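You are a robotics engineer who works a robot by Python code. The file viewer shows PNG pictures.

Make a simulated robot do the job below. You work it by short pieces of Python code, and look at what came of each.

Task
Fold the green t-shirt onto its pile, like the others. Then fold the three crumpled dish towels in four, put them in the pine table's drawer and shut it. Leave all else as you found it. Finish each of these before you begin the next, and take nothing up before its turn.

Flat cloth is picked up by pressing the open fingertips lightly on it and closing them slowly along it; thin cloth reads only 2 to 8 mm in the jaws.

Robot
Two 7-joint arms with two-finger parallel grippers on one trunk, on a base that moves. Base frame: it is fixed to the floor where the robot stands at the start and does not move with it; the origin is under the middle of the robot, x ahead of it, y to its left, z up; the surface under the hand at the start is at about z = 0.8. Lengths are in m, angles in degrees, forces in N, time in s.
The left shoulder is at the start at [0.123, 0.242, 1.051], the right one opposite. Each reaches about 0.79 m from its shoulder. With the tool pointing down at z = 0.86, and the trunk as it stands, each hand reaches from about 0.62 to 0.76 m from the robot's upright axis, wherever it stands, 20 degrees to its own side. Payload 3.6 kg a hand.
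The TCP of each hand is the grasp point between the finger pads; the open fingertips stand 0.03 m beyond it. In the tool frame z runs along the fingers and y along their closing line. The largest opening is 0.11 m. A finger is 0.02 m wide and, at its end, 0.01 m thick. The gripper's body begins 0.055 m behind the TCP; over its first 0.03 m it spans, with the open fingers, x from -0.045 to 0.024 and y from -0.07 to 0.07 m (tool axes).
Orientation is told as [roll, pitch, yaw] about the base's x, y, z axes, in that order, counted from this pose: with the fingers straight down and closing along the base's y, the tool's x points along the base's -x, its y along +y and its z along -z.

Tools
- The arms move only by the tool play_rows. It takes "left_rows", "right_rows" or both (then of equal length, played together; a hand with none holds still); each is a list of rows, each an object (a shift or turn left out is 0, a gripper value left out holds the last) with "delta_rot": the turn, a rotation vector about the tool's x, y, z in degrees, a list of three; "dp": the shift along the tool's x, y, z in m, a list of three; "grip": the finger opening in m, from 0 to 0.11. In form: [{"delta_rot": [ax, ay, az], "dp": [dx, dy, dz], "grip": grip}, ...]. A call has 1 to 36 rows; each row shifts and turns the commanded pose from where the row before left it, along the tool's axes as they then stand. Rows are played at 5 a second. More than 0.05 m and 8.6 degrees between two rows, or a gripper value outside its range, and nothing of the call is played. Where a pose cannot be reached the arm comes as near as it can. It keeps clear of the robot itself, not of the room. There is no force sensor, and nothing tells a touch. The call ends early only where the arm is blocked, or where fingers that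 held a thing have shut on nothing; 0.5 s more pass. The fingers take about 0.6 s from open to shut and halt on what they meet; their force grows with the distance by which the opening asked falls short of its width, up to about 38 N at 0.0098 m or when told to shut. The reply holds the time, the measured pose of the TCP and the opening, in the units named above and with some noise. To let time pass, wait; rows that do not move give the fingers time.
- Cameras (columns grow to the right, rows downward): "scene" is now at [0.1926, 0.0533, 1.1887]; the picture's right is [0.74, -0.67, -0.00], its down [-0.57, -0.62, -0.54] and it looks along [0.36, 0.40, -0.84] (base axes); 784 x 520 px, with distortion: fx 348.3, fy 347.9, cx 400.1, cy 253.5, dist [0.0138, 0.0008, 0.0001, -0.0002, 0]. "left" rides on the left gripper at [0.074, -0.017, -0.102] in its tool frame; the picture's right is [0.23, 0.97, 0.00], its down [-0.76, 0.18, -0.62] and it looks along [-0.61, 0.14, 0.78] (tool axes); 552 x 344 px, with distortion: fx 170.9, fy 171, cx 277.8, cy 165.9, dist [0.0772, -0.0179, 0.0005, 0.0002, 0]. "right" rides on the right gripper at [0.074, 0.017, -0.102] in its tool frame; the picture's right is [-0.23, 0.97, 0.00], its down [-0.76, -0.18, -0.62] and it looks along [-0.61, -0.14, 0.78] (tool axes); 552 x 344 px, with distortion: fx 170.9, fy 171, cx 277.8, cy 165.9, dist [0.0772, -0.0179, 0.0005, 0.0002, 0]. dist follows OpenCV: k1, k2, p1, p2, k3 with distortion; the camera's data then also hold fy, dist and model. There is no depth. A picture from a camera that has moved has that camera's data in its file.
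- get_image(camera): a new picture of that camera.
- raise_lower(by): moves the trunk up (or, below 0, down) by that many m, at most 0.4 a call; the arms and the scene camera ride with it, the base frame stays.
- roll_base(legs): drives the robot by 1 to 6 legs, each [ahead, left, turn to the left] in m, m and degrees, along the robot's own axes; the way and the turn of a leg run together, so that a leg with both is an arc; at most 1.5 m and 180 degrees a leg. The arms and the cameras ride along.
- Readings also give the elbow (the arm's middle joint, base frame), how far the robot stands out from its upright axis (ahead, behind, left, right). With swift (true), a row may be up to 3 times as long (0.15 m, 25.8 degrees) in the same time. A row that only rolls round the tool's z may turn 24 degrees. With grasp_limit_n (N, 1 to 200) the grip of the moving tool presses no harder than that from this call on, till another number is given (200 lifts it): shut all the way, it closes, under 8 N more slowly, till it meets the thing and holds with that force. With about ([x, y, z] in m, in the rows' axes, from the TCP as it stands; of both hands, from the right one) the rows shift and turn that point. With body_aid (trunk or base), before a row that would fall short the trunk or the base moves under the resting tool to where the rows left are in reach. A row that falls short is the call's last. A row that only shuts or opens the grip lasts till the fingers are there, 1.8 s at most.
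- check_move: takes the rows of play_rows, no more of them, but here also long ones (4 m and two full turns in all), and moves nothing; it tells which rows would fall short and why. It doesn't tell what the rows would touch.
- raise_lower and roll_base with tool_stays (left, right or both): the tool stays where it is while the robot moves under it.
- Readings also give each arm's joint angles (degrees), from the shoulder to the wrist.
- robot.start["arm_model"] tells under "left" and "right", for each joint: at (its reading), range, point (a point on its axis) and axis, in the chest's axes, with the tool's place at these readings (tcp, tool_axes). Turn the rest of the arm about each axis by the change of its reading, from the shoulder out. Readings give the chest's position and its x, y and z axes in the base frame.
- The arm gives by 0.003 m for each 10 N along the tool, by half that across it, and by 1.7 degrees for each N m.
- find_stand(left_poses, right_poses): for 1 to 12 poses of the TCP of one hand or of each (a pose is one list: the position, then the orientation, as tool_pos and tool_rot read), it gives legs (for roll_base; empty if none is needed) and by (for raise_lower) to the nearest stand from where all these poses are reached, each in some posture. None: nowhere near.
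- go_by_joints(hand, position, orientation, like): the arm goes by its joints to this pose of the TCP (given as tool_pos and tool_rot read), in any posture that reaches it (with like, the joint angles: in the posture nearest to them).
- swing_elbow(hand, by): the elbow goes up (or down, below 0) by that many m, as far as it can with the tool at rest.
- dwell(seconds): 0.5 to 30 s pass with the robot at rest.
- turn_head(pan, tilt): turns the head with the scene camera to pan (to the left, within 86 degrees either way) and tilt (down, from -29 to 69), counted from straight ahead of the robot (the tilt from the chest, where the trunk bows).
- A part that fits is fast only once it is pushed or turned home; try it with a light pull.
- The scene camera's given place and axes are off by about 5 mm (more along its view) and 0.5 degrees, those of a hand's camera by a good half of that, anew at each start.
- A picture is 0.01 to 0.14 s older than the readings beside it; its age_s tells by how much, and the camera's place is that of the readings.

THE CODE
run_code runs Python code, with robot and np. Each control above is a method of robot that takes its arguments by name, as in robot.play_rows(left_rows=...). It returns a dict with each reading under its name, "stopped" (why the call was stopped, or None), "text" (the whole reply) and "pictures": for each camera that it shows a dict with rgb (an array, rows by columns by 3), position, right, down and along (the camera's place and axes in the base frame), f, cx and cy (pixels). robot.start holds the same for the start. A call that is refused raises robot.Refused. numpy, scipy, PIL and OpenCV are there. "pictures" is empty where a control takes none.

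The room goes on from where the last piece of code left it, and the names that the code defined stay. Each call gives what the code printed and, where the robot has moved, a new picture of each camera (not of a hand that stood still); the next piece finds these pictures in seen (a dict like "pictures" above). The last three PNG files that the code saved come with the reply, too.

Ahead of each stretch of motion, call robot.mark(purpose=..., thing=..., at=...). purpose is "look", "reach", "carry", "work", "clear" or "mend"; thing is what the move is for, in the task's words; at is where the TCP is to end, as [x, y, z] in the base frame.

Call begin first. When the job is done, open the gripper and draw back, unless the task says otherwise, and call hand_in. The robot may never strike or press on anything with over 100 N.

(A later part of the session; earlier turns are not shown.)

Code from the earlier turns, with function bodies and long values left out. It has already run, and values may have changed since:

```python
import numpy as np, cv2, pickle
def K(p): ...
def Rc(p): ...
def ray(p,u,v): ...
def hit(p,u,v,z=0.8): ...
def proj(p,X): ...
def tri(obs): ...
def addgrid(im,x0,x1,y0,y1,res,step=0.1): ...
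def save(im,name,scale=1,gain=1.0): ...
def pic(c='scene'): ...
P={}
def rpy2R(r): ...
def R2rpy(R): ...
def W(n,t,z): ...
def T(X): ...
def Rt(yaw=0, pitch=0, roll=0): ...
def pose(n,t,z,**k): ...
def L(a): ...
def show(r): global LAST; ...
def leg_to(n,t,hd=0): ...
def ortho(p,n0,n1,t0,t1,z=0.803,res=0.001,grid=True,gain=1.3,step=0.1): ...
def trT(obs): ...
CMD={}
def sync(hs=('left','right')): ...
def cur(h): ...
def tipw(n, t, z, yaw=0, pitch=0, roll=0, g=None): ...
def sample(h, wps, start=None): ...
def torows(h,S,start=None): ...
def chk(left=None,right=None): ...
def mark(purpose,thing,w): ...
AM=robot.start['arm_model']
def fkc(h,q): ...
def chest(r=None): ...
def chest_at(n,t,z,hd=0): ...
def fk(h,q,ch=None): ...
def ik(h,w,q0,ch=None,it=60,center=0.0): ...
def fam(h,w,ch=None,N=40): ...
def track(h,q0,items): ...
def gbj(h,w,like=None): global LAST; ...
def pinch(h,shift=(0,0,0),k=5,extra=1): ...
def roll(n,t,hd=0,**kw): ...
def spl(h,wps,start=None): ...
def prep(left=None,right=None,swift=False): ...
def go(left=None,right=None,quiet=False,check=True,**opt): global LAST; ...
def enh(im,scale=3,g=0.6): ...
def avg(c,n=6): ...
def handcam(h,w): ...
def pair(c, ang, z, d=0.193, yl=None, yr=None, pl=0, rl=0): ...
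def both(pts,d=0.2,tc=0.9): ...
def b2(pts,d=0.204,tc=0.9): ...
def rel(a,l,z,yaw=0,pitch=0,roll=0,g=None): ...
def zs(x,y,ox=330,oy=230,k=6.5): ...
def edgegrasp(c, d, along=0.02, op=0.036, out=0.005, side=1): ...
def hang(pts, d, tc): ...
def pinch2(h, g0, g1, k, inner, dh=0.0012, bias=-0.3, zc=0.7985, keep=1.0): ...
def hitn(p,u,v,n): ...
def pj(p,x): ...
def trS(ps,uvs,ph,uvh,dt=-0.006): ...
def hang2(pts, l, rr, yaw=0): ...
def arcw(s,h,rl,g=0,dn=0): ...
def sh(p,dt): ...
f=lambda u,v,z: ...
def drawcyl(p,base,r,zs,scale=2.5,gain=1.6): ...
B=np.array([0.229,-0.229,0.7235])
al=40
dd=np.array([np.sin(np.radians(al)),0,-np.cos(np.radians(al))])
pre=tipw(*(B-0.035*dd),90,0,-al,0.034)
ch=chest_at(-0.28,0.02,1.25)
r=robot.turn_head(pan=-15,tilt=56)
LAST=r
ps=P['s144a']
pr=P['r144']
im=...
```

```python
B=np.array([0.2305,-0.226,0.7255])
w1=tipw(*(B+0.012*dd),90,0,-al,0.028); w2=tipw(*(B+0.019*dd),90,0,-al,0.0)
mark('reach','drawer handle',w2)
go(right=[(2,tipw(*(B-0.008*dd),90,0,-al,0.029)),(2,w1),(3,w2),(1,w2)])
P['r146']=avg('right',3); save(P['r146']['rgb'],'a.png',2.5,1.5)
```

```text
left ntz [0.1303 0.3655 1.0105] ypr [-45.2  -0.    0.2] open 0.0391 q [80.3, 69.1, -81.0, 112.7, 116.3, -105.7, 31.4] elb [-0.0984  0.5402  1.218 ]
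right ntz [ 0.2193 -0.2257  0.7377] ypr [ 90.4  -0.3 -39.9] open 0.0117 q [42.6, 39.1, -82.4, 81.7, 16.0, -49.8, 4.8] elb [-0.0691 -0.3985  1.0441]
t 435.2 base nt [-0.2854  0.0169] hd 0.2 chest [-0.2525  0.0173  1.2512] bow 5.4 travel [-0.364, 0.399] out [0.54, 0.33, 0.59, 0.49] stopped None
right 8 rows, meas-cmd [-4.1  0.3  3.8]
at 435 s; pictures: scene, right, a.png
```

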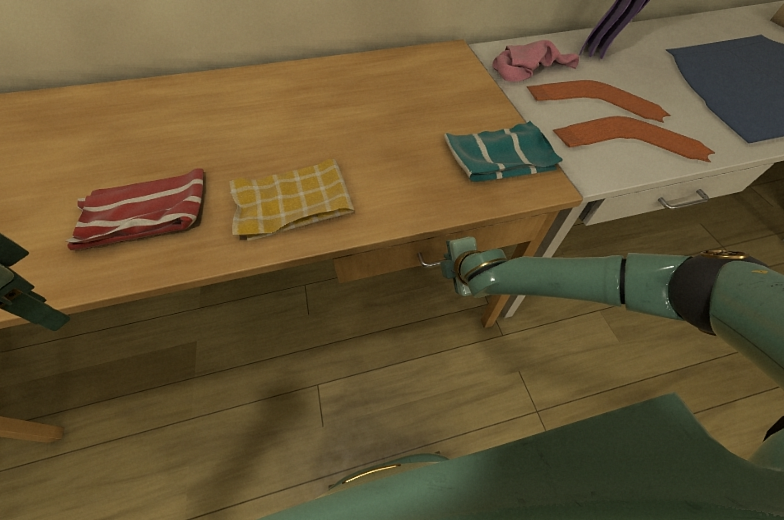

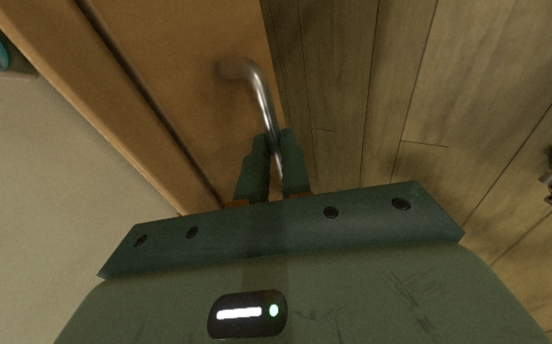

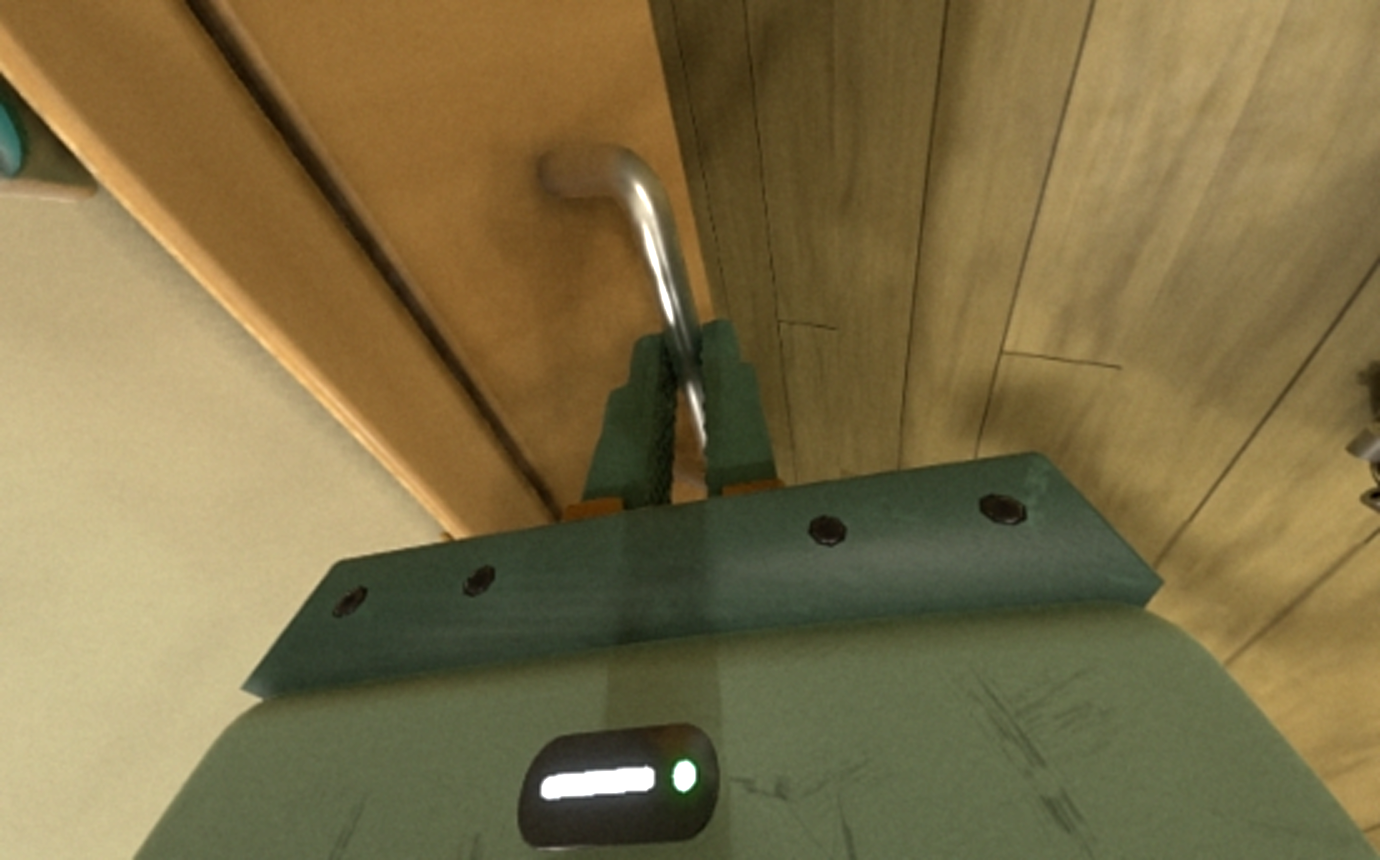

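```python
H0=np.array([0.2193,-0.2257,0.7375,90,0,-al,0.0])
hw=lambda D:list(H0-[D,0,0,0,0,0,0])
mark('work','drawer',hw(0.3))
go(right=[(2,hw(0.012)),(2,hw(0.05)),(5,hw(0.18)),(2,hw(0.20))])
P['r147']=avg('right',3);P['s147']=avg('scene',3); save(P['r147']['rgb'],'a.png',2.5,1.5);save(P['s147']['rgb'],'b.png',1.8,1.3)
```

```text
left ntz [0.1322 0.3648 1.01  ] ypr [-45.2  -0.1   0.1] open 0.0391 q [80.3, 69.1, -81.0, 112.7, 116.3, -105.7, 31.4] elb [-0.0984  0.5402  1.218 ]
right ntz [ 0.0205 -0.2272  0.7376] ypr [ 90.2  -0.3 -40.3] open 0.0117 q [18.6, 52.7, -82.4, 111.2, -5.6, -69.5, 27.5] elb [-0.1773 -0.4557  1.044 ]
t 437.8 base nt [-0.2853  0.0168] hd 0.2 chest [-0.2502  0.0162  1.2512] bow 5.5 travel [-0.364, 0.399] out [0.48, 0.33, 0.59, 0.54] stopped None
right 11 rows, meas-cmd [ 1.2 -1.5  0.1]
at 438 s; pictures: scene, right, a.png, b.png
```

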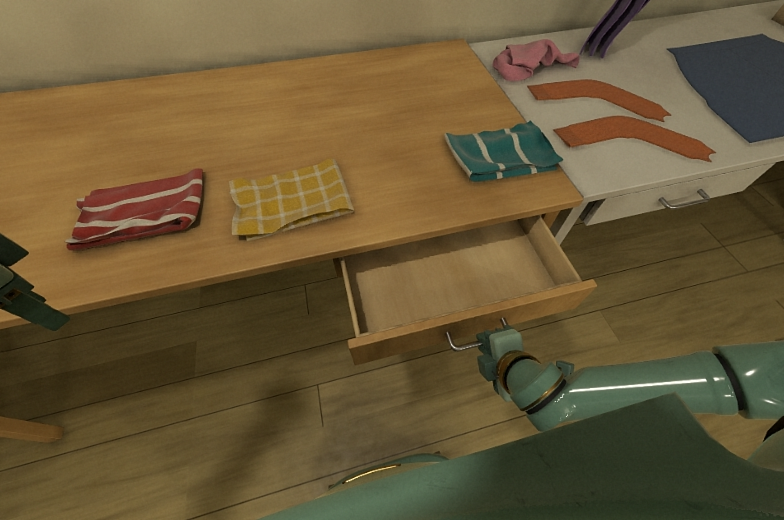

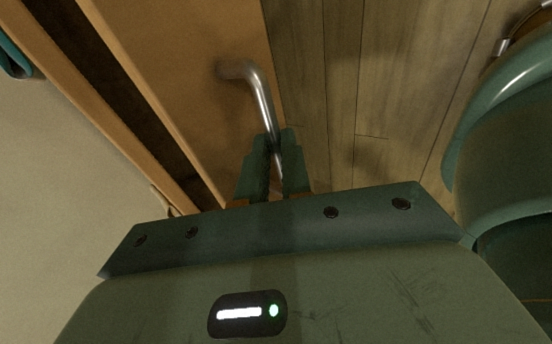

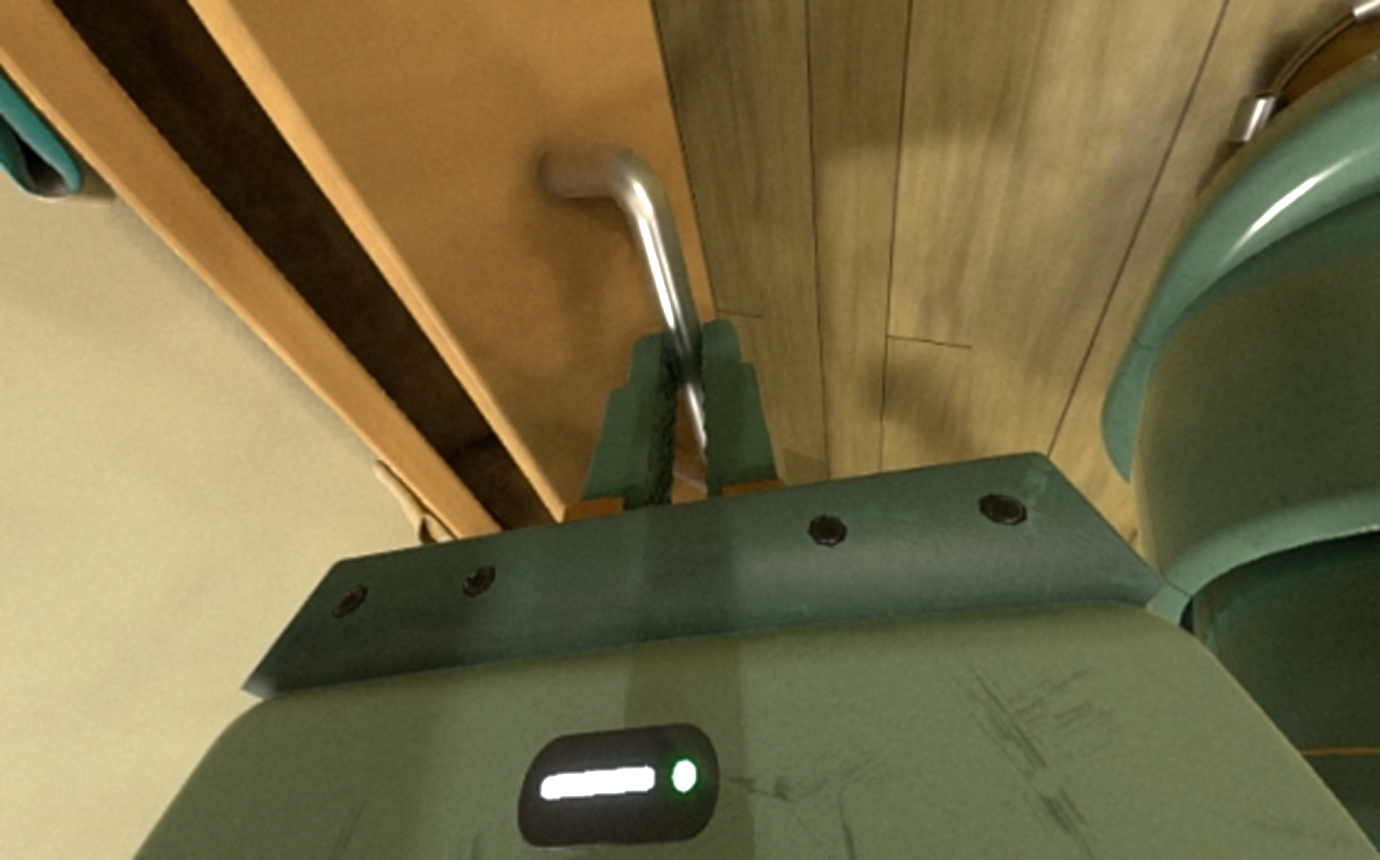

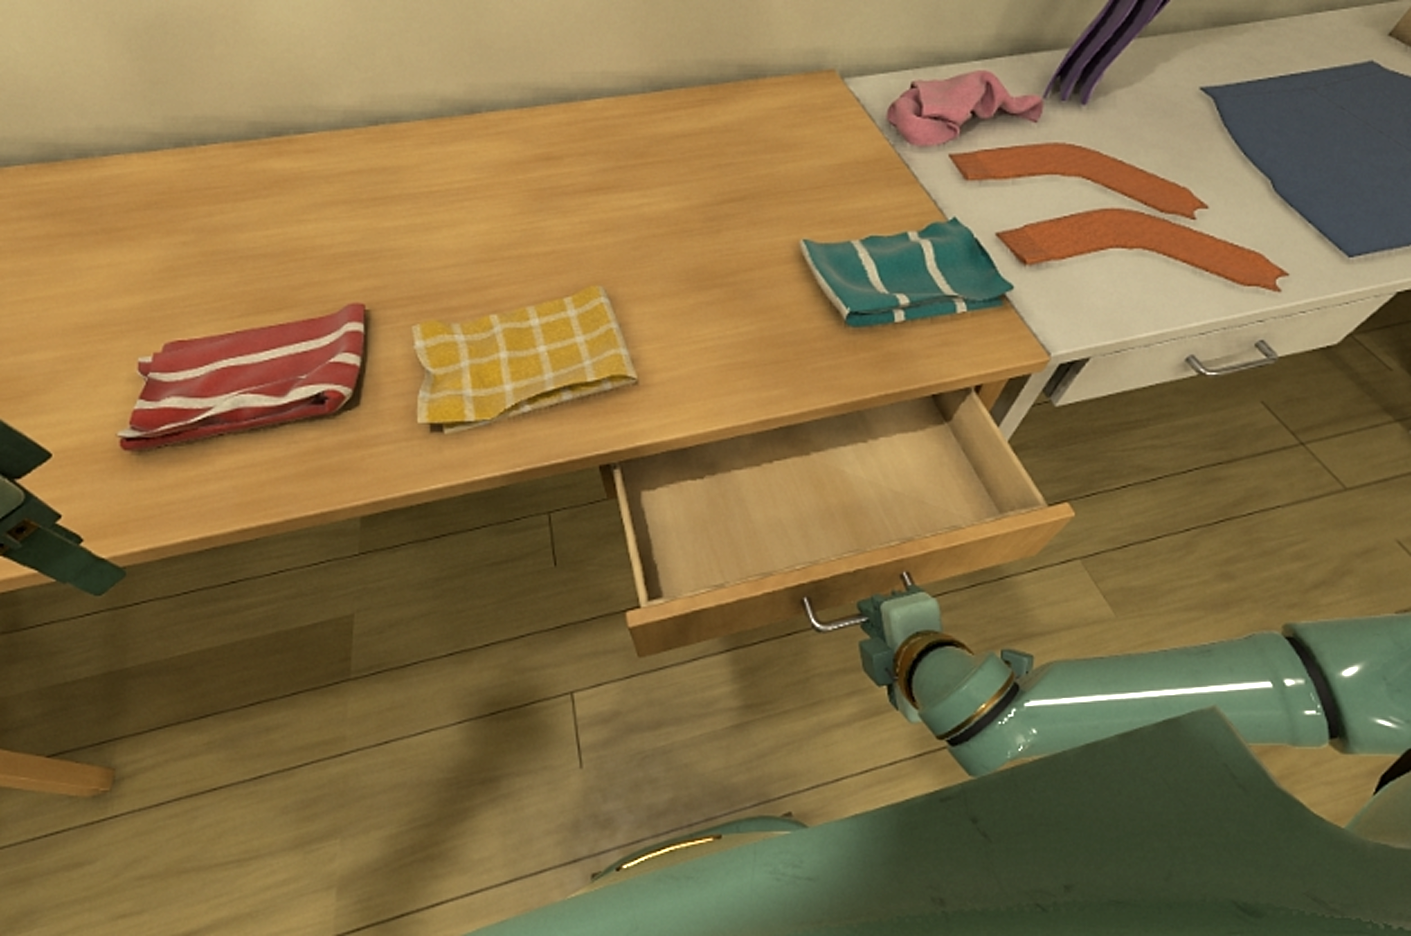

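```python
p=avg('right',10)
im=p['rgb'][60:230,60:260].astype(float); im=255*(im/255)**0.5
save(np.clip(im*1.4,0,255).astype(np.uint8),'a.png',6)
ps=P['s147']
save(ps['rgb'][200:380,320:610],'b.png',4.8,1.4)
def hitt(p,u,v,t):
    a=T(hit(p,u,v,0.0)); o=T(np.array(p['position'])); d=a-o
    return o+d*(t-o[1])/d[1]
print(T(np.array(p['position'])))
def ray(p,u,v):
    x=cv2.undistortPoints(np.array([[[u,v]]],float),K(p),np.array(p['dist'],float))[0,0]
    d=Rc(p)@np.array([x[0],x[1],1]); return T(np.array(p['position'])),T(d)
def att(p,u,v,t):
    o,d=ray(p,u,v); return o+d*(t-o[1])/d[1]
print(att(p,490/2.5,437/2.5,-0.005),att(p,440/2.5,460/2.5,-0.005))
```

```text
[-0.058  -0.3012  0.8048]
[ 0.4615 -0.005   0.7051] [ 0.4836 -0.005   0.7612]
at 438 s; pictures: a.png, b.png
```

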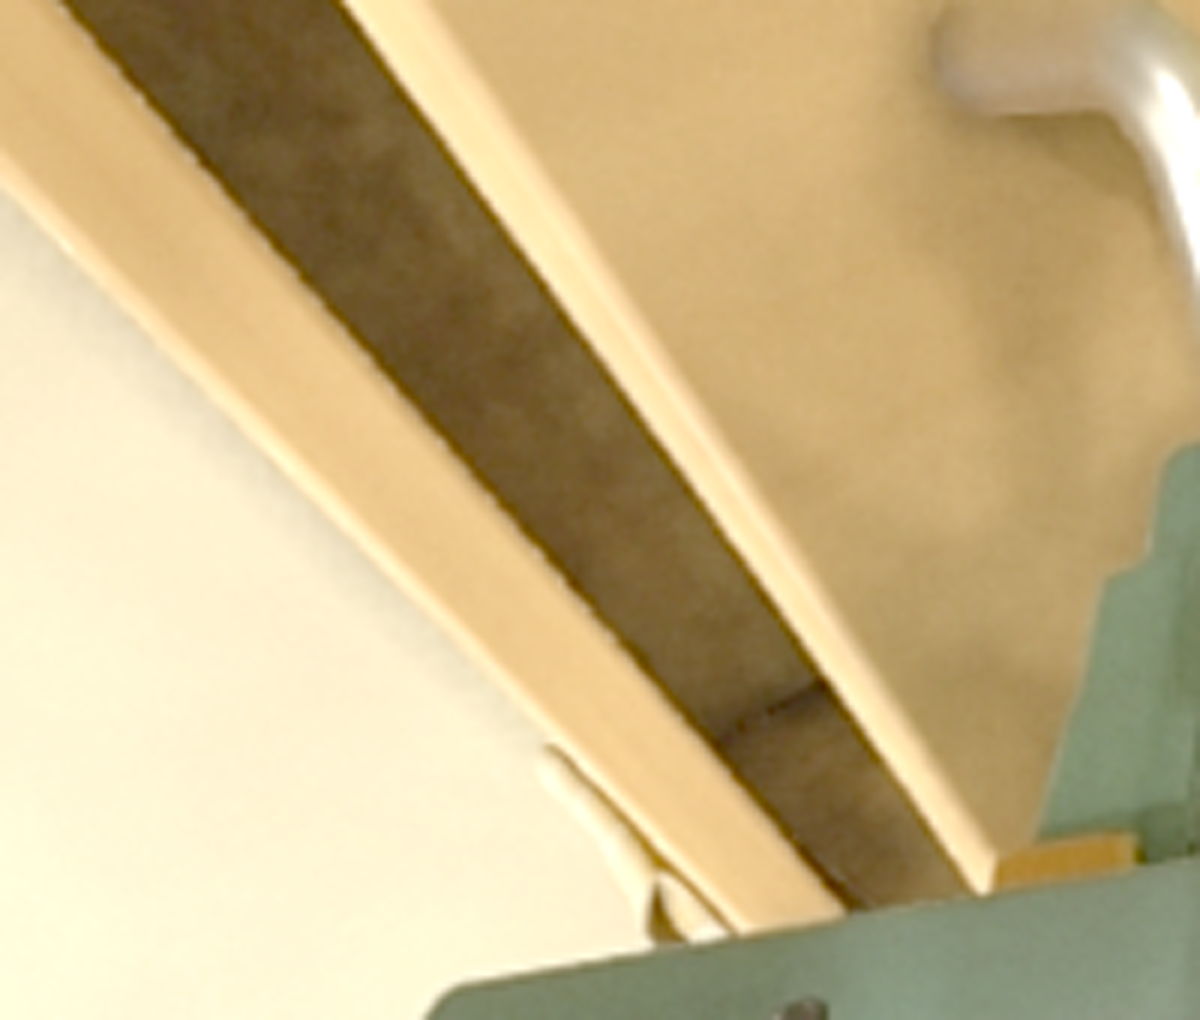

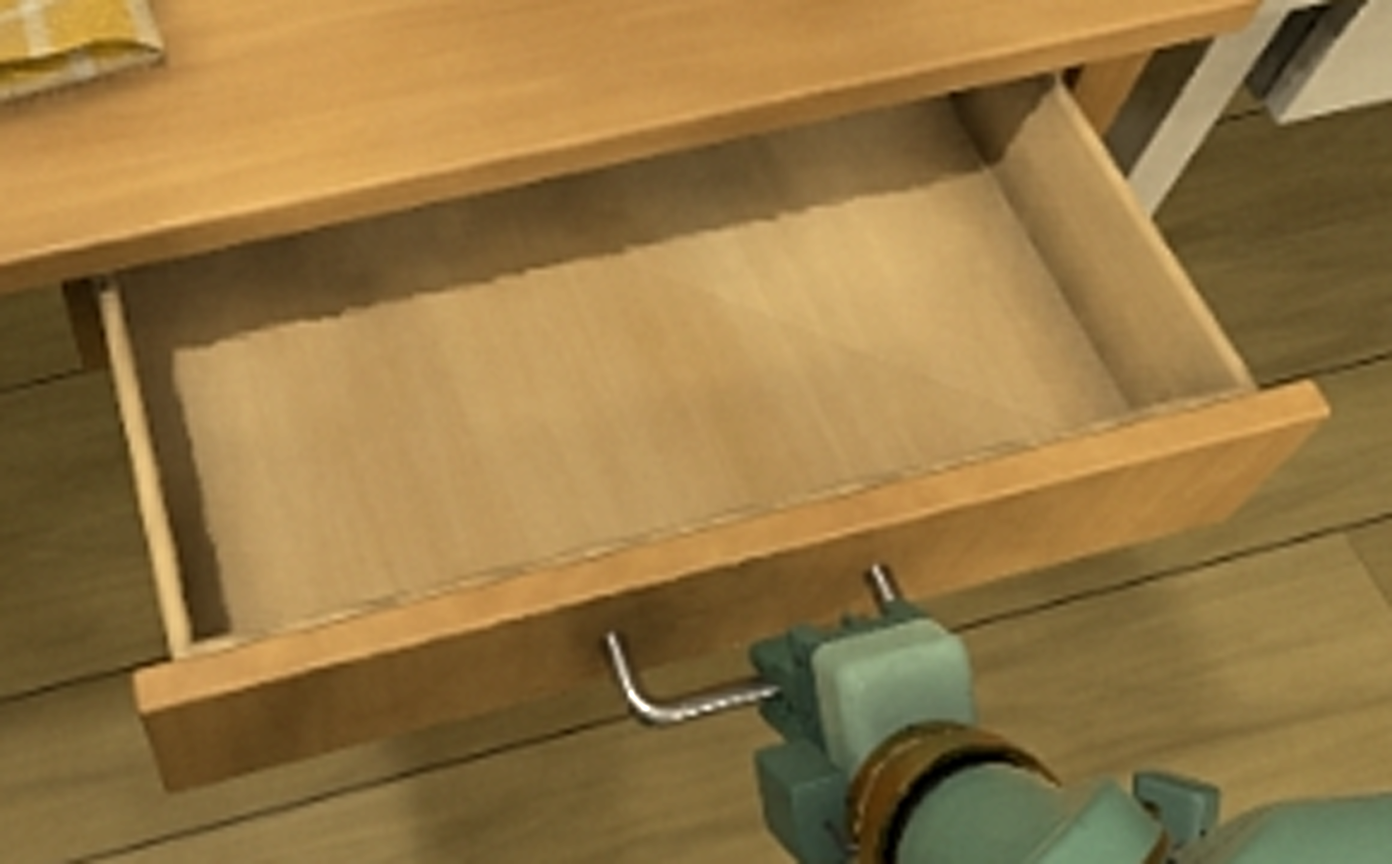

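```python
ps=P['s147']
g=lambda u,v:(320+u/4.8-0.4,200+v/4.8-0.4)
for nm,uv in dict(FLtop=(137,672),FRtop=(1312,380),FLtop2=(140,712),FRtop2=(1330,413)).items(): print(nm,np.round(T(hit(ps,*g(*uv),0.774)),3))
for nm,uv in dict(Lin0=(119,290),Lin1=(192,640),Lout=(100,292),Rin0=(1056,85),Rin1=(1238,385),Rout=(1255,385),inF=(700,517)).items(): print(nm,np.round(T(hit(ps,*g(*uv),0.767)),3))
tR=T(hit(ps,*g(1238,385),0.767))[1]
for uv in [(955,100),(1000,185),(1130,405)]: print('floor',np.round(att(ps,*g(*uv),tR),3))
print(T(hitn(ps,*g(170,792),0.063)) if False else hitn(ps,*g(170,792),0.063))
```

```text
Traceback (most recent call last):
  File "code182", line 3, in <module>
    for nm,uv in dict(FLtop=(137,672),FRtop=(1312,380),FLtop2=(140,712),FRtop2=(1330,413)).items(): print(nm,np.round(T(hit(ps,*g(*uv),0.774)),3))
                                                                                                                        ~~~^^^^^^^^^^^^^^^^^^
  File "code2", line 14, in hit
    d=ray(p,u,v); o=np.array(p['position']); return o+d*(z-o[2])/d[2]
                                                      ~^^~~~~~~~
TypeError: can't multiply sequence by non-int of type 'numpy.float64'
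at 438 s; pictures: none, as the robot has not moved
```

```python
import linecache
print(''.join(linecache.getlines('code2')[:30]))
def ray(p,u,v):
    x=cv2.undistortPoints(np.array([[[u,v]]],float),K(p),np.array(p['dist'],float))[0,0]
    d=Rc(p)@np.array([x[0],x[1],1]); return d/np.linalg.norm(d)
def att(p,u,v,t):
    o=T(np.array(p['position'])); d=T(ray(p,u,v)); return o+d*(t-o[1])/d[1]
gg=lambda u,v:(320+u/4.8-0.4,200+v/4.8-0.4)
for nm,uv in dict(FLtop=(137,672),FRtop=(1312,380),FLtop2=(140,712),FRtop2=(1330,413)).items(): print(nm,np.round(T(hit(ps,*gg(*uv),0.774)),3))
for nm,uv in dict(Lin0=(119,290),Lin1=(192,640),Lout=(100,292),Rin0=(1056,85),Rin1=(1238,385),Rout=(1255,385),inF=(700,517)).items(): print(nm,np.round(T(hit(ps,*gg(*uv),0.767)),3))
tR=T(hit(ps,*gg(1238,385),0.767))[1]
for uv in [(955,100),(1000,185),(1130,405)]: print('floor',np.round(att(ps,*gg(*uv),tR),3))
print(hitn(ps,*gg(170,792),0.063))
```

```text
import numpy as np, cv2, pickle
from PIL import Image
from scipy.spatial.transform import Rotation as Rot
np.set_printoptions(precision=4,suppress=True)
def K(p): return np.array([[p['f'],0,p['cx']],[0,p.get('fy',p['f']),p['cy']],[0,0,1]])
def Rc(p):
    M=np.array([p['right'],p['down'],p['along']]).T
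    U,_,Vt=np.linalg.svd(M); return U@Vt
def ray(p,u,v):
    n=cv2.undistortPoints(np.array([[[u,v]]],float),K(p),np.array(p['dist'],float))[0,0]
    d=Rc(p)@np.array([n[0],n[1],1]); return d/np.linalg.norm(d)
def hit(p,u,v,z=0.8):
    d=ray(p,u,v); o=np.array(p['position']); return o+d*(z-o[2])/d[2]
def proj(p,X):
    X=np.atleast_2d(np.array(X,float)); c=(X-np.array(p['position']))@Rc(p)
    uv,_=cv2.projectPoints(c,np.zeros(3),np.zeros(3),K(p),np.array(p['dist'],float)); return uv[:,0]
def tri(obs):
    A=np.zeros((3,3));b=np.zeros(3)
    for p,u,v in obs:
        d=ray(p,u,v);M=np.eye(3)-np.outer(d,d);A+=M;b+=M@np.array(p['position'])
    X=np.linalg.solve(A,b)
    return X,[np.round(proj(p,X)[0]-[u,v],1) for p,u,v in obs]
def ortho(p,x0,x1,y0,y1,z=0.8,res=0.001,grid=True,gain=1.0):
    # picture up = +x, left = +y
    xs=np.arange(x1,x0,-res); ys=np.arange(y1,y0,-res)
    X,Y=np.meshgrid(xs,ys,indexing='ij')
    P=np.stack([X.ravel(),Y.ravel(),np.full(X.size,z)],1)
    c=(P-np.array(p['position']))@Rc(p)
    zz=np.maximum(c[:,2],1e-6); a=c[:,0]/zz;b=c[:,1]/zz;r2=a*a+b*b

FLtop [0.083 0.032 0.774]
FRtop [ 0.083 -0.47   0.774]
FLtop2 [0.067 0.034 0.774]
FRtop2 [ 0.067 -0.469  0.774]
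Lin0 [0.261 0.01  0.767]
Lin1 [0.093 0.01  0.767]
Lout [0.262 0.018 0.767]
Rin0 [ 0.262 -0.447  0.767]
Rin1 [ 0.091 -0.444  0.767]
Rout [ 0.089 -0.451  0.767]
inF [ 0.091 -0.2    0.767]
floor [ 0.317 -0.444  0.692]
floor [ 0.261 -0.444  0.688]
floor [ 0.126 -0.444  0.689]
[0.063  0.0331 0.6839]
at 438 s; pictures: none, as the robot has not moved
```

```python
D=0.20
while D<0.345:
    D+=0.012
    r=go(right=[(1,hw(D))],quiet=True)
    e=T(np.array(r['right_tool_pos'])-CMD['right'][0])*1000
    print(round(D,3),np.round(e,1),r['right_opening'],r['t'])
    if e[0]>3.2 or r['stopped']: break
show(r)
P['s150']=avg('scene',3);save(P['s150']['rgb'],'b.png',1.8,1.3)
```

```text
0.212 [ 1.3 -1.6  0.3] 0.0117 438.4
0.224 [ 1.5 -1.5  0.3] 0.0117 439.0
0.236 [ 1.6 -1.7  0.4] 0.0117 439.6
0.248 [ 1.  -1.8  0.3] 0.0117 440.2
0.26 [ 1.8 -1.8  0.3] 0.0117 440.8
0.272 [ 1.3 -1.9  0.2] 0.0117 441.4
0.284 [ 2.  -2.1  0.4] 0.0117 442.0
0.296 [ 1.5 -2.1  0.3] 0.0117 442.6
0.308 [ 1.4 -2.5  0.2] 0.0117 443.2
0.32 [ 1.3 -2.3  0.3] 0.0117 443.8
0.332 [ 1.6 -2.5  0.1] 0.0117 444.3
0.344 [ 3.9 -2.6  0.1] 0.0117 444.8
left ntz [0.1317 0.3647 1.0101] ypr [-45.2  -0.1   0.1] open 0.0391 q [80.3, 69.1, -81.0, 112.7, 116.3, -105.7, 31.4] elb [-0.0983  0.5401  1.218 ]
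right ntz [-0.1208 -0.2283  0.7376] ypr [ 90.1  -0.3 -40.5] open 0.0117 q [1.8, 55.2, -88.3, 116.2, -23.5, -81.5, 43.2] elb [-0.2408 -0.4649  1.0479]
t 444.8 base nt [-0.2852  0.0169] hd 0.2 chest [-0.2502  0.0161  1.2512] bow 5.5 travel [-0.364, 0.399] out [0.48, 0.33, 0.59, 0.55] stopped None
at 445 s; pictures: scene, right, b.png
```

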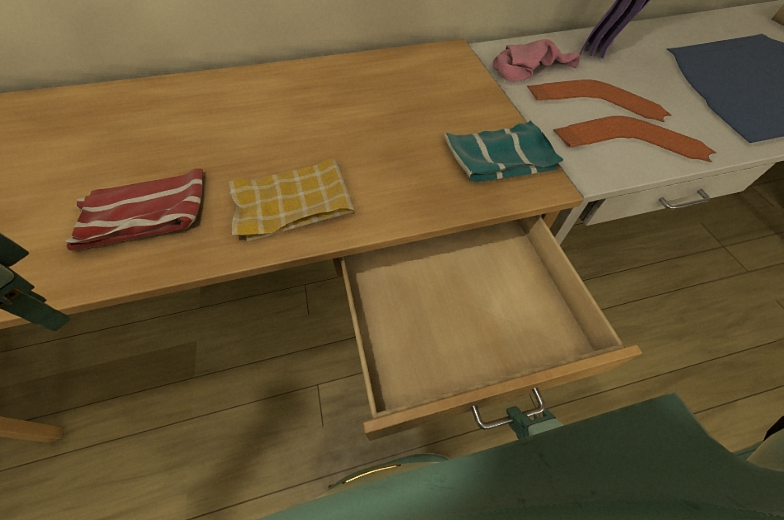

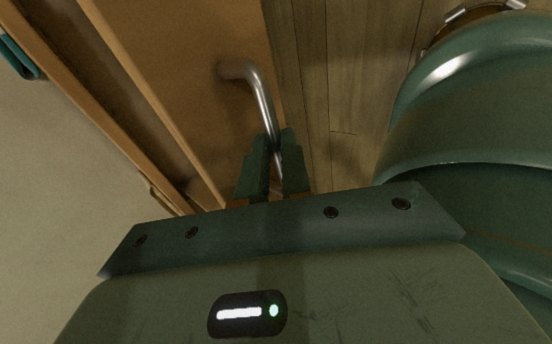

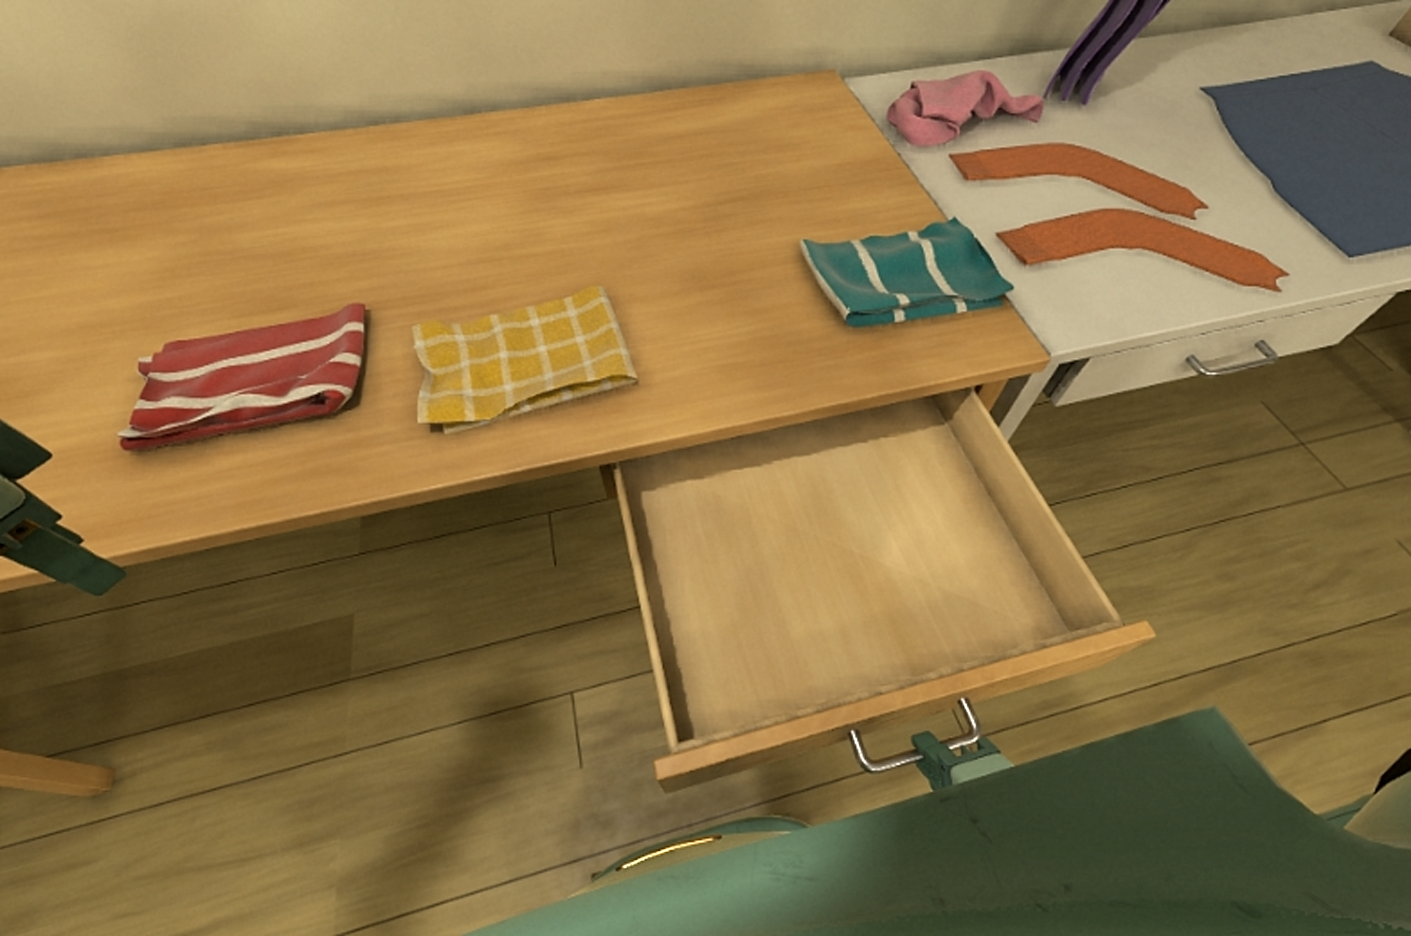

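```python
Hend=np.array(hw(0.3395)); 
w1=list(Hend[:6])+[0.03]
w2=list(Hend[:3]-0.04*dd)+[90,0,-al,0.034]
w3=tipw(-0.09,-0.245,0.85,75,0,-22,0.04)
w4=tipw(0.10,-0.22,0.91,25,0,-3,0.048)
mark('clear','drawer handle',w4)
go(right=[(2,w1),(2,w2),(4,w3),(7,w4)])
P['s151']=avg('scene',3);P['r151']=avg('right',3)
wy=tipw(0.44,-0.015,0.87,0,0,0,0.048)
mark('reach','yellow dish towel',wy)
roll(-0.11,0.20)
P['s151b']=avg('scene',3);P['r151b']=avg('right',3)
save(ortho(P['s151b'],0.28,0.62,-0.12,0.6,z=0.81,res=0.0006,step=0.05),'a.png')
save(P['r151b']['rgb'],'b.png',2.5,1.3)
```

```text
Traceback (most recent call last):
  File "code185", line 7, in <module>
    go(right=[(2,w1),(2,w2),(4,w3),(7,w4)])
    ~~^^^^^^^^^^^^^^^^^^^^^^^^^^^^^^^^^^^^^
  File "code24", line 32, in go
    if 'every row is in reach' not in c['text']: raise RuntimeError('not played (%d rows): '%N+c['text'])
                                                 ^^^^^^^^^^^^^^^^^^^^^^^^^^^^^^^^^^^^^^^^^^^^^^^^^^^^^^^^
RuntimeError: not played (16 rows): right hand would fall short: row 7, 8, 9, 10, 11, 12, 13, 14, 15 (row 7: joint 4 at its end (1 is at the shoulder); short by 0.005 m and 1.0 degrees; another posture of the arm reaches the last pose; with body_aid the robot looks for a place from which the rows are in reach)
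at 445 s; pictures: scene
```

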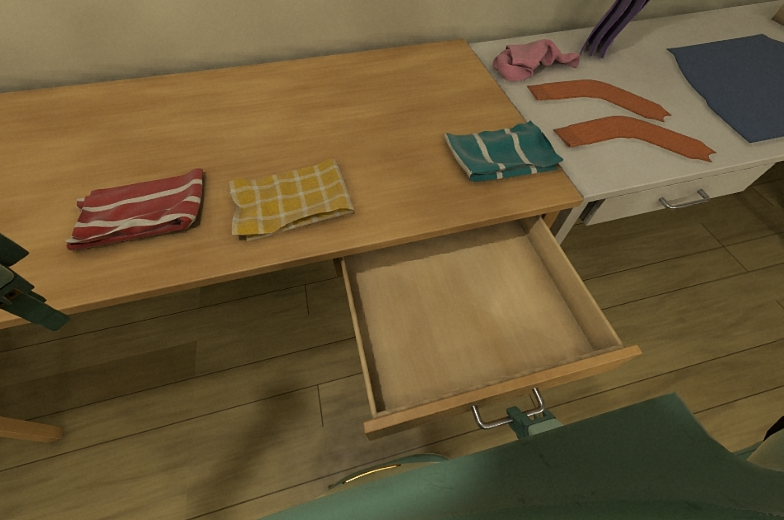

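```python
w3=tipw(-0.125,-0.235,0.80,88,0,-32,0.034)
w3b=tipw(0.0,-0.23,0.83,60,0,-15,0.04)
w4=tipw(0.11,-0.21,0.90,25,0,-3,0.048)
mark('clear','drawer handle',w4)
go(right=[(2,w1),(2,w2),(2,w3),(5,w3b),(5,w4)])
P['s151']=avg('scene',3);P['r151']=avg('right',3)
wy=tipw(0.44,-0.015,0.87,0,0,0,0.048)
mark('reach','yellow dish towel',wy)
roll(-0.11,0.20)
P['s151b']=avg('scene',3);P['r151b']=avg('right',3)
save(ortho(P['s151b'],0.28,0.62,-0.12,0.6,z=0.81,res=0.0006,step=0.05),'a.png')
save(P['r151']['rgb'],'b.png',2.5,1.3)
```

```text
Traceback (most recent call last):
  File "code186", line 5, in <module>
    go(right=[(2,w1),(2,w2),(2,w3),(5,w3b),(5,w4)])
    ~~^^^^^^^^^^^^^^^^^^^^^^^^^^^^^^^^^^^^^^^^^^^^^
  File "code24", line 32, in go
    if 'every row is in reach' not in c['text']: raise RuntimeError('not played (%d rows): '%N+c['text'])
                                                 ^^^^^^^^^^^^^^^^^^^^^^^^^^^^^^^^^^^^^^^^^^^^^^^^^^^^^^^^
RuntimeError: not played (16 rows): right hand would fall short: row 8 (row 8: joint 4 at its end (1 is at the shoulder); short by 0.009 m and 2.0 degrees; another posture of the arm reaches the last pose; with body_aid the robot looks for a place from which the rows are in reach)
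at 445 s; pictures: scene
```

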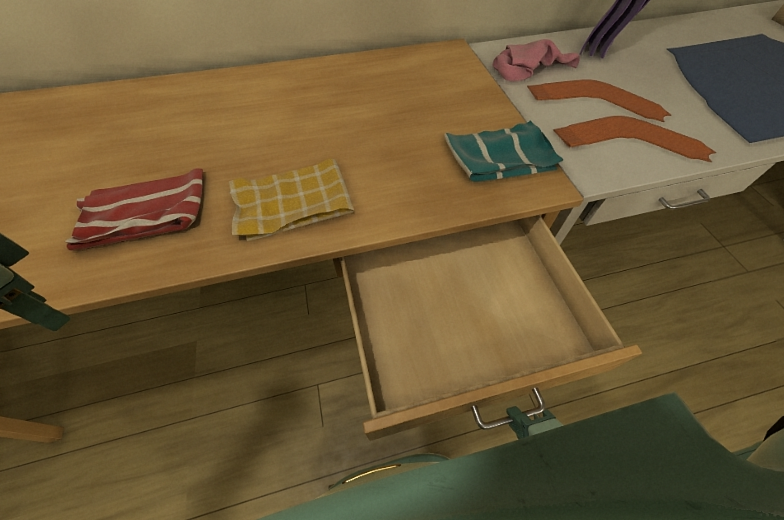

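```python
w3=tipw(-0.125,-0.285,0.80,88,0,-34,0.034)
w3b=tipw(0.02,-0.31,0.815,60,0,-15,0.04)
w4=tipw(0.13,-0.22,0.89,25,0,-3,0.048)
mark('clear','drawer handle',w4)
go(right=[(2,w1),(2,w2),(3,w3),(5,w3b),(5,w4)])
P['s151']=avg('scene',3);P['r151']=avg('right',3)
wy=tipw(0.44,-0.015,0.87,0,0,0,0.048)
mark('reach','yellow dish towel',wy)
roll(-0.11,0.20)
P['s151b']=avg('scene',3);P['r151b']=avg('right',3)
save(ortho(P['s151b'],0.28,0.62,-0.12,0.6,z=0.81,res=0.0006,step=0.05),'a.png')
save(P['r151']['rgb'],'b.png',2.5,1.3)
```

```text
left ntz [0.1316 0.3649 1.0101] ypr [-45.2  -0.    0.1] open 0.0391 q [80.2, 69.1, -81.0, 112.7, 116.2, -105.6, 31.4] elb [-0.0983  0.5401  1.218 ]
right ntz [ 0.1287 -0.2185  0.9211] ypr [24.9  0.2 -2.9] open 0.0478 q [53.3, 48.3, -63.8, 113.0, 99.0, -116.6, 71.6] elb [-0.0521 -0.4392  1.1072]
t 449.1 base nt [-0.2854  0.0169] hd 0.2 chest [-0.2506  0.0169  1.2517] bow 5.5 travel [-0.364, 0.399] out [0.48, 0.33, 0.59, 0.53] stopped None
right 18 rows, meas-cmd [-0.6  0.   1.1]
left ntz [0.3095 0.5458 1.0098] ypr [-45.5  -0.    0.1] open 0.0391 q [80.2, 69.1, -81.0, 112.7, 116.3, -105.6, 31.4] elb [0.0801 0.7215 1.218 ]
right ntz [ 0.3037 -0.0382  0.92  ] ypr [24.7  0.2 -3. ] open 0.0478 q [53.2, 48.2, -63.8, 112.8, 98.8, -116.5, 71.3] elb [ 0.12   -0.2582  1.107 ]
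t 451.6 base nt [-0.1108  0.2001] hd -0.3 chest [-0.0747  0.1997  1.2514] bow 5.5 travel [-0.365, 0.398] out [0.48, 0.32, 0.59, 0.53] stopped None
at 452 s; pictures: scene, right, left, a.png, b.png
```

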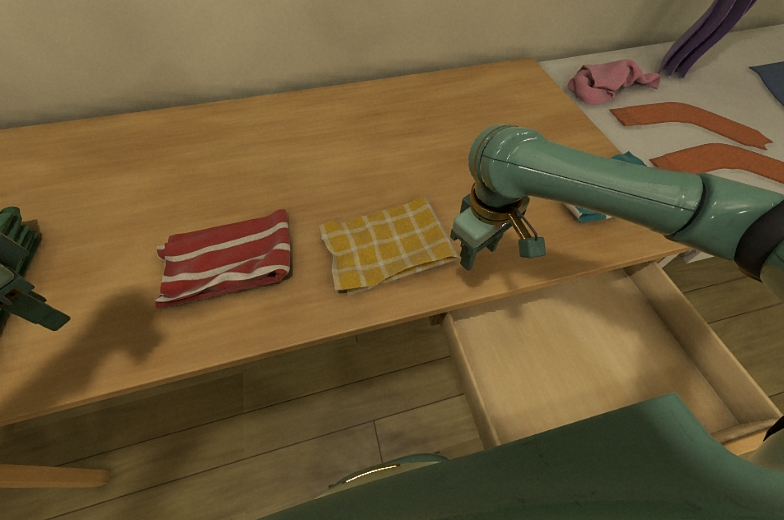

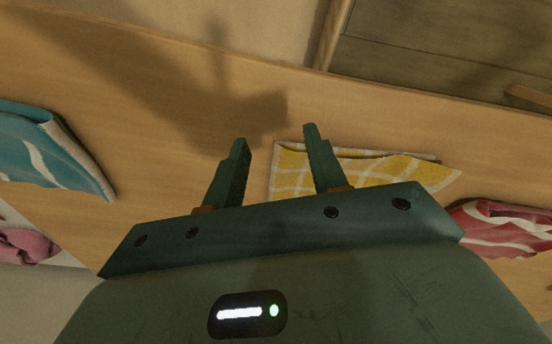

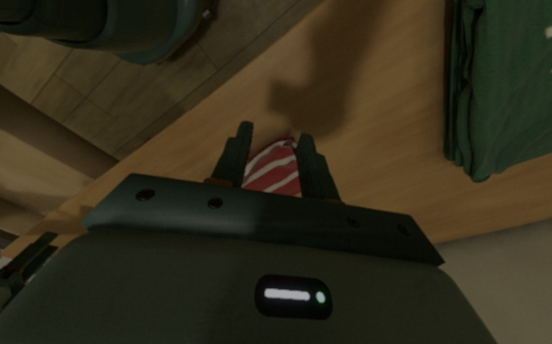

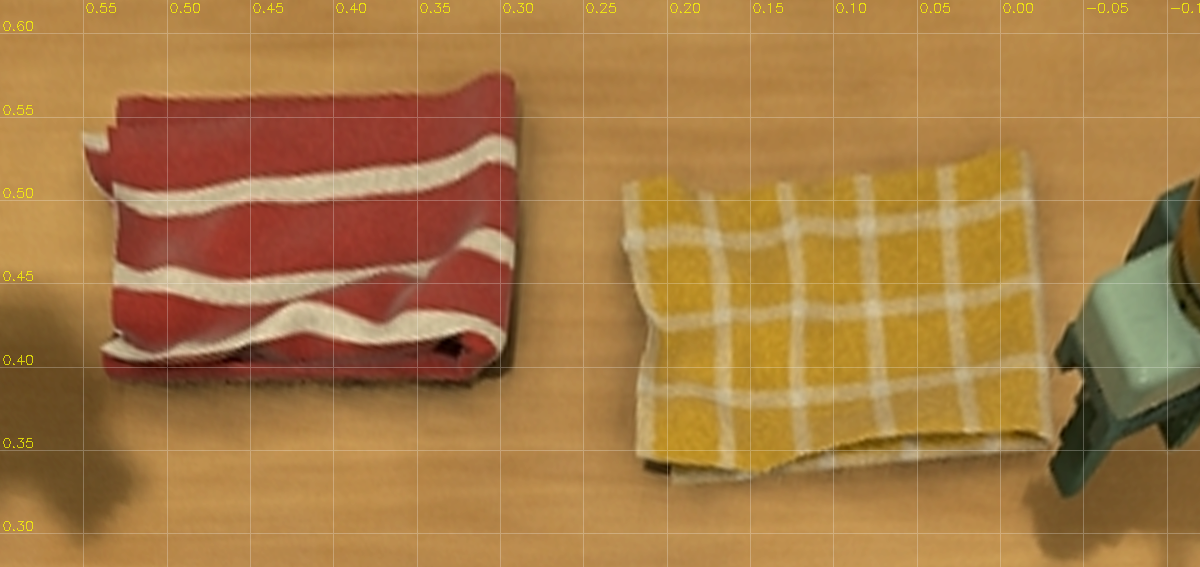

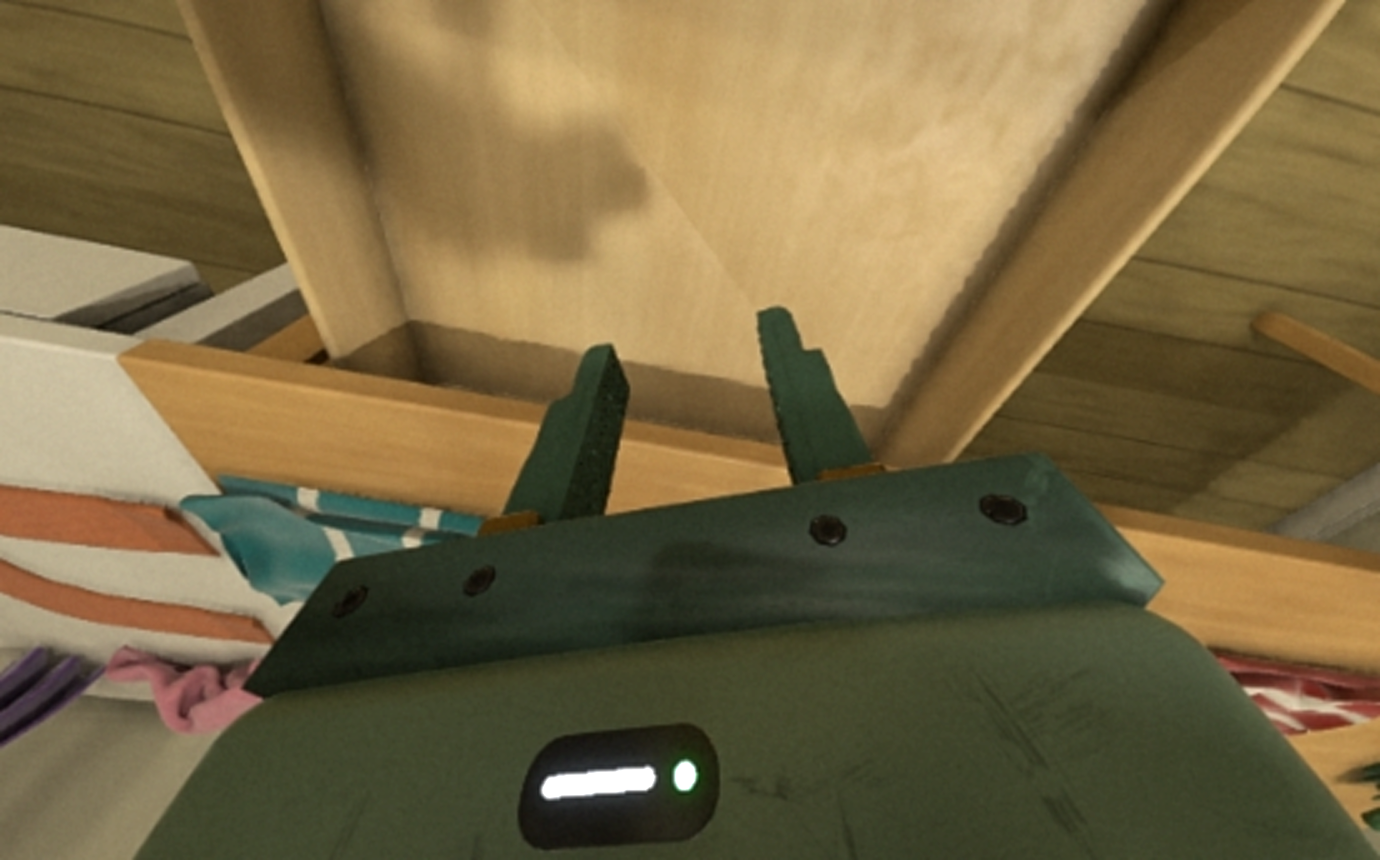

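```python
wy=tipw(0.437,-0.014,0.855,4.5,0,1,0.05)
go(right=[(5,wy)])
P['r154']=avg('right',3)
save(ortho(P['r154'],0.30,0.58,-0.12,0.2,z=0.81,res=0.0004,step=0.05),'a.png')
```

```text
left ntz [0.3094 0.5454 1.0099] ypr [-45.5  -0.    0.1] open 0.0391 q [80.2, 69.1, -81.0, 112.7, 116.2, -105.7, 31.4] elb [0.0801 0.7215 1.218 ]
right ntz [ 0.4368 -0.0151  0.8852] ypr [ 4.4 -0.5  1.1] open 0.0507 q [60.3, 27.3, -60.7, 70.3, 93.2, -108.2, 65.2] elb [ 0.1884 -0.1634  1.095 ]
t 453.1 base nt [-0.1109  0.1999] hd -0.3 chest [-0.0749  0.1992  1.2514] bow 5.5 travel [-0.365, 0.398] out [0.6, 0.32, 0.59, 0.44] stopped None
right 5 rows, meas-cmd [-0.2 -0.6  0.2]
at 453 s; pictures: scene, right, a.png
```

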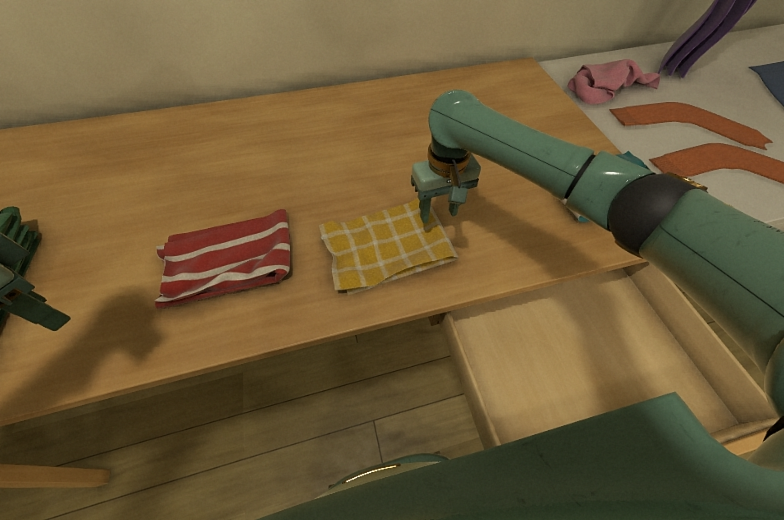

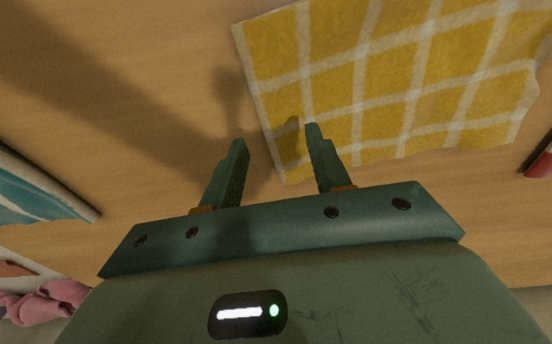

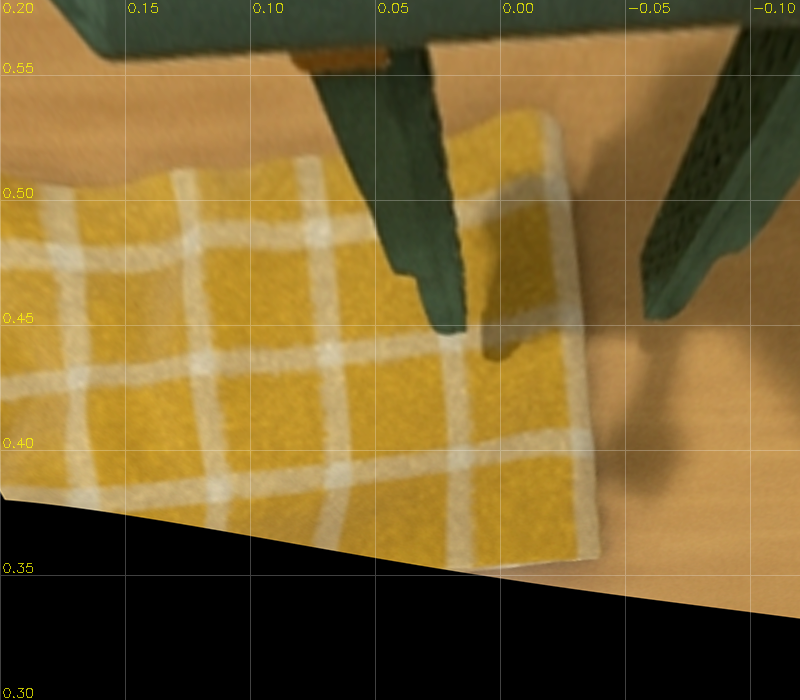

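```python
def fold_pinch(n,te,yaw,inner,depth=0.040,out=0.006,zo=0.7995,k=7,r0=6,r1=9):
    # n,te: point on the folded edge; inner=+1: cloth on tool +y side
    y=np.array([-np.sin(np.radians(yaw)),np.cos(np.radians(yaw))])*inner
    pin=np.array([n,te])+y*depth; g0=depth+out
    def wp(g,rl,dz=0):
        c=pin-y*g/2; zc=zo+(g/2+0.005)*np.sin(np.radians(rl))
        return tipw(c[0],c[1],zc+dz,yaw,0,inner*rl,g)
    S=[wp(g0*(1-i/k),r0+(r1-r0)*i/k) for i in range(1,k+1)]
    return wp(g0,r0,0.025),wp(g0,r0),np.array(S+[S[-1]],float)
a,b,S=fold_pinch(0.441,-0.033,4.5,+1)
mark('reach','yellow dish towel',b)
go(right=[(2,a),(3,b)])
P['r155a']=pic('right')
go(right=S)
P['r155']=avg('right',3)
save(np.hstack([P['r155a']['rgb'][0:240,150:400],P['r155']['rgb'][0:240,150:400]]),'b.png',3,1.3)
```

```text
left ntz [0.3084 0.5455 1.0105] ypr [-45.5  -0.    0.2] open 0.0391 q [80.2, 69.1, -81.0, 112.7, 116.2, -105.6, 31.4] elb [0.0801 0.7215 1.218 ]
right ntz [ 0.4396 -0.02    0.8354] ypr [4.3 0.1 5.9] open 0.0478 q [56.0, 25.1, -58.1, 61.3, 88.3, -96.8, 52.5] elb [ 0.1797 -0.1528  1.076 ]
t 454.4 base nt [-0.111   0.1999] hd -0.3 chest [-0.076   0.1994  1.2517] bow 5.4 travel [-0.365, 0.398] out [0.61, 0.32, 0.59, 0.43] stopped None
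right 5 rows, meas-cmd [-0.4 -0.9  3.1]
left ntz [0.3083 0.5453 1.0103] ypr [-45.5  -0.    0.1] open 0.0391 q [80.2, 69.1, -81.0, 112.7, 116.2, -105.6, 31.4] elb [0.0801 0.7215 1.218 ]
right ntz [0.4389 0.0009 0.8359] ypr [4.3 0.3 9. ] open 0.0075 q [55.6, 23.8, -57.3, 61.4, 89.3, -95.6, 52.4] elb [ 0.1805 -0.147   1.073 ]
t 456.1 base nt [-0.1109  0.1999] hd -0.3 chest [-0.0759  0.1993  1.2516] bow 5.4 travel [-0.365, 0.398] out [0.61, 0.32, 0.59, 0.42] stopped None
right 8 rows, meas-cmd [ 0.7 -1.3  6. ]
at 456 s; pictures: scene, right, b.png
```

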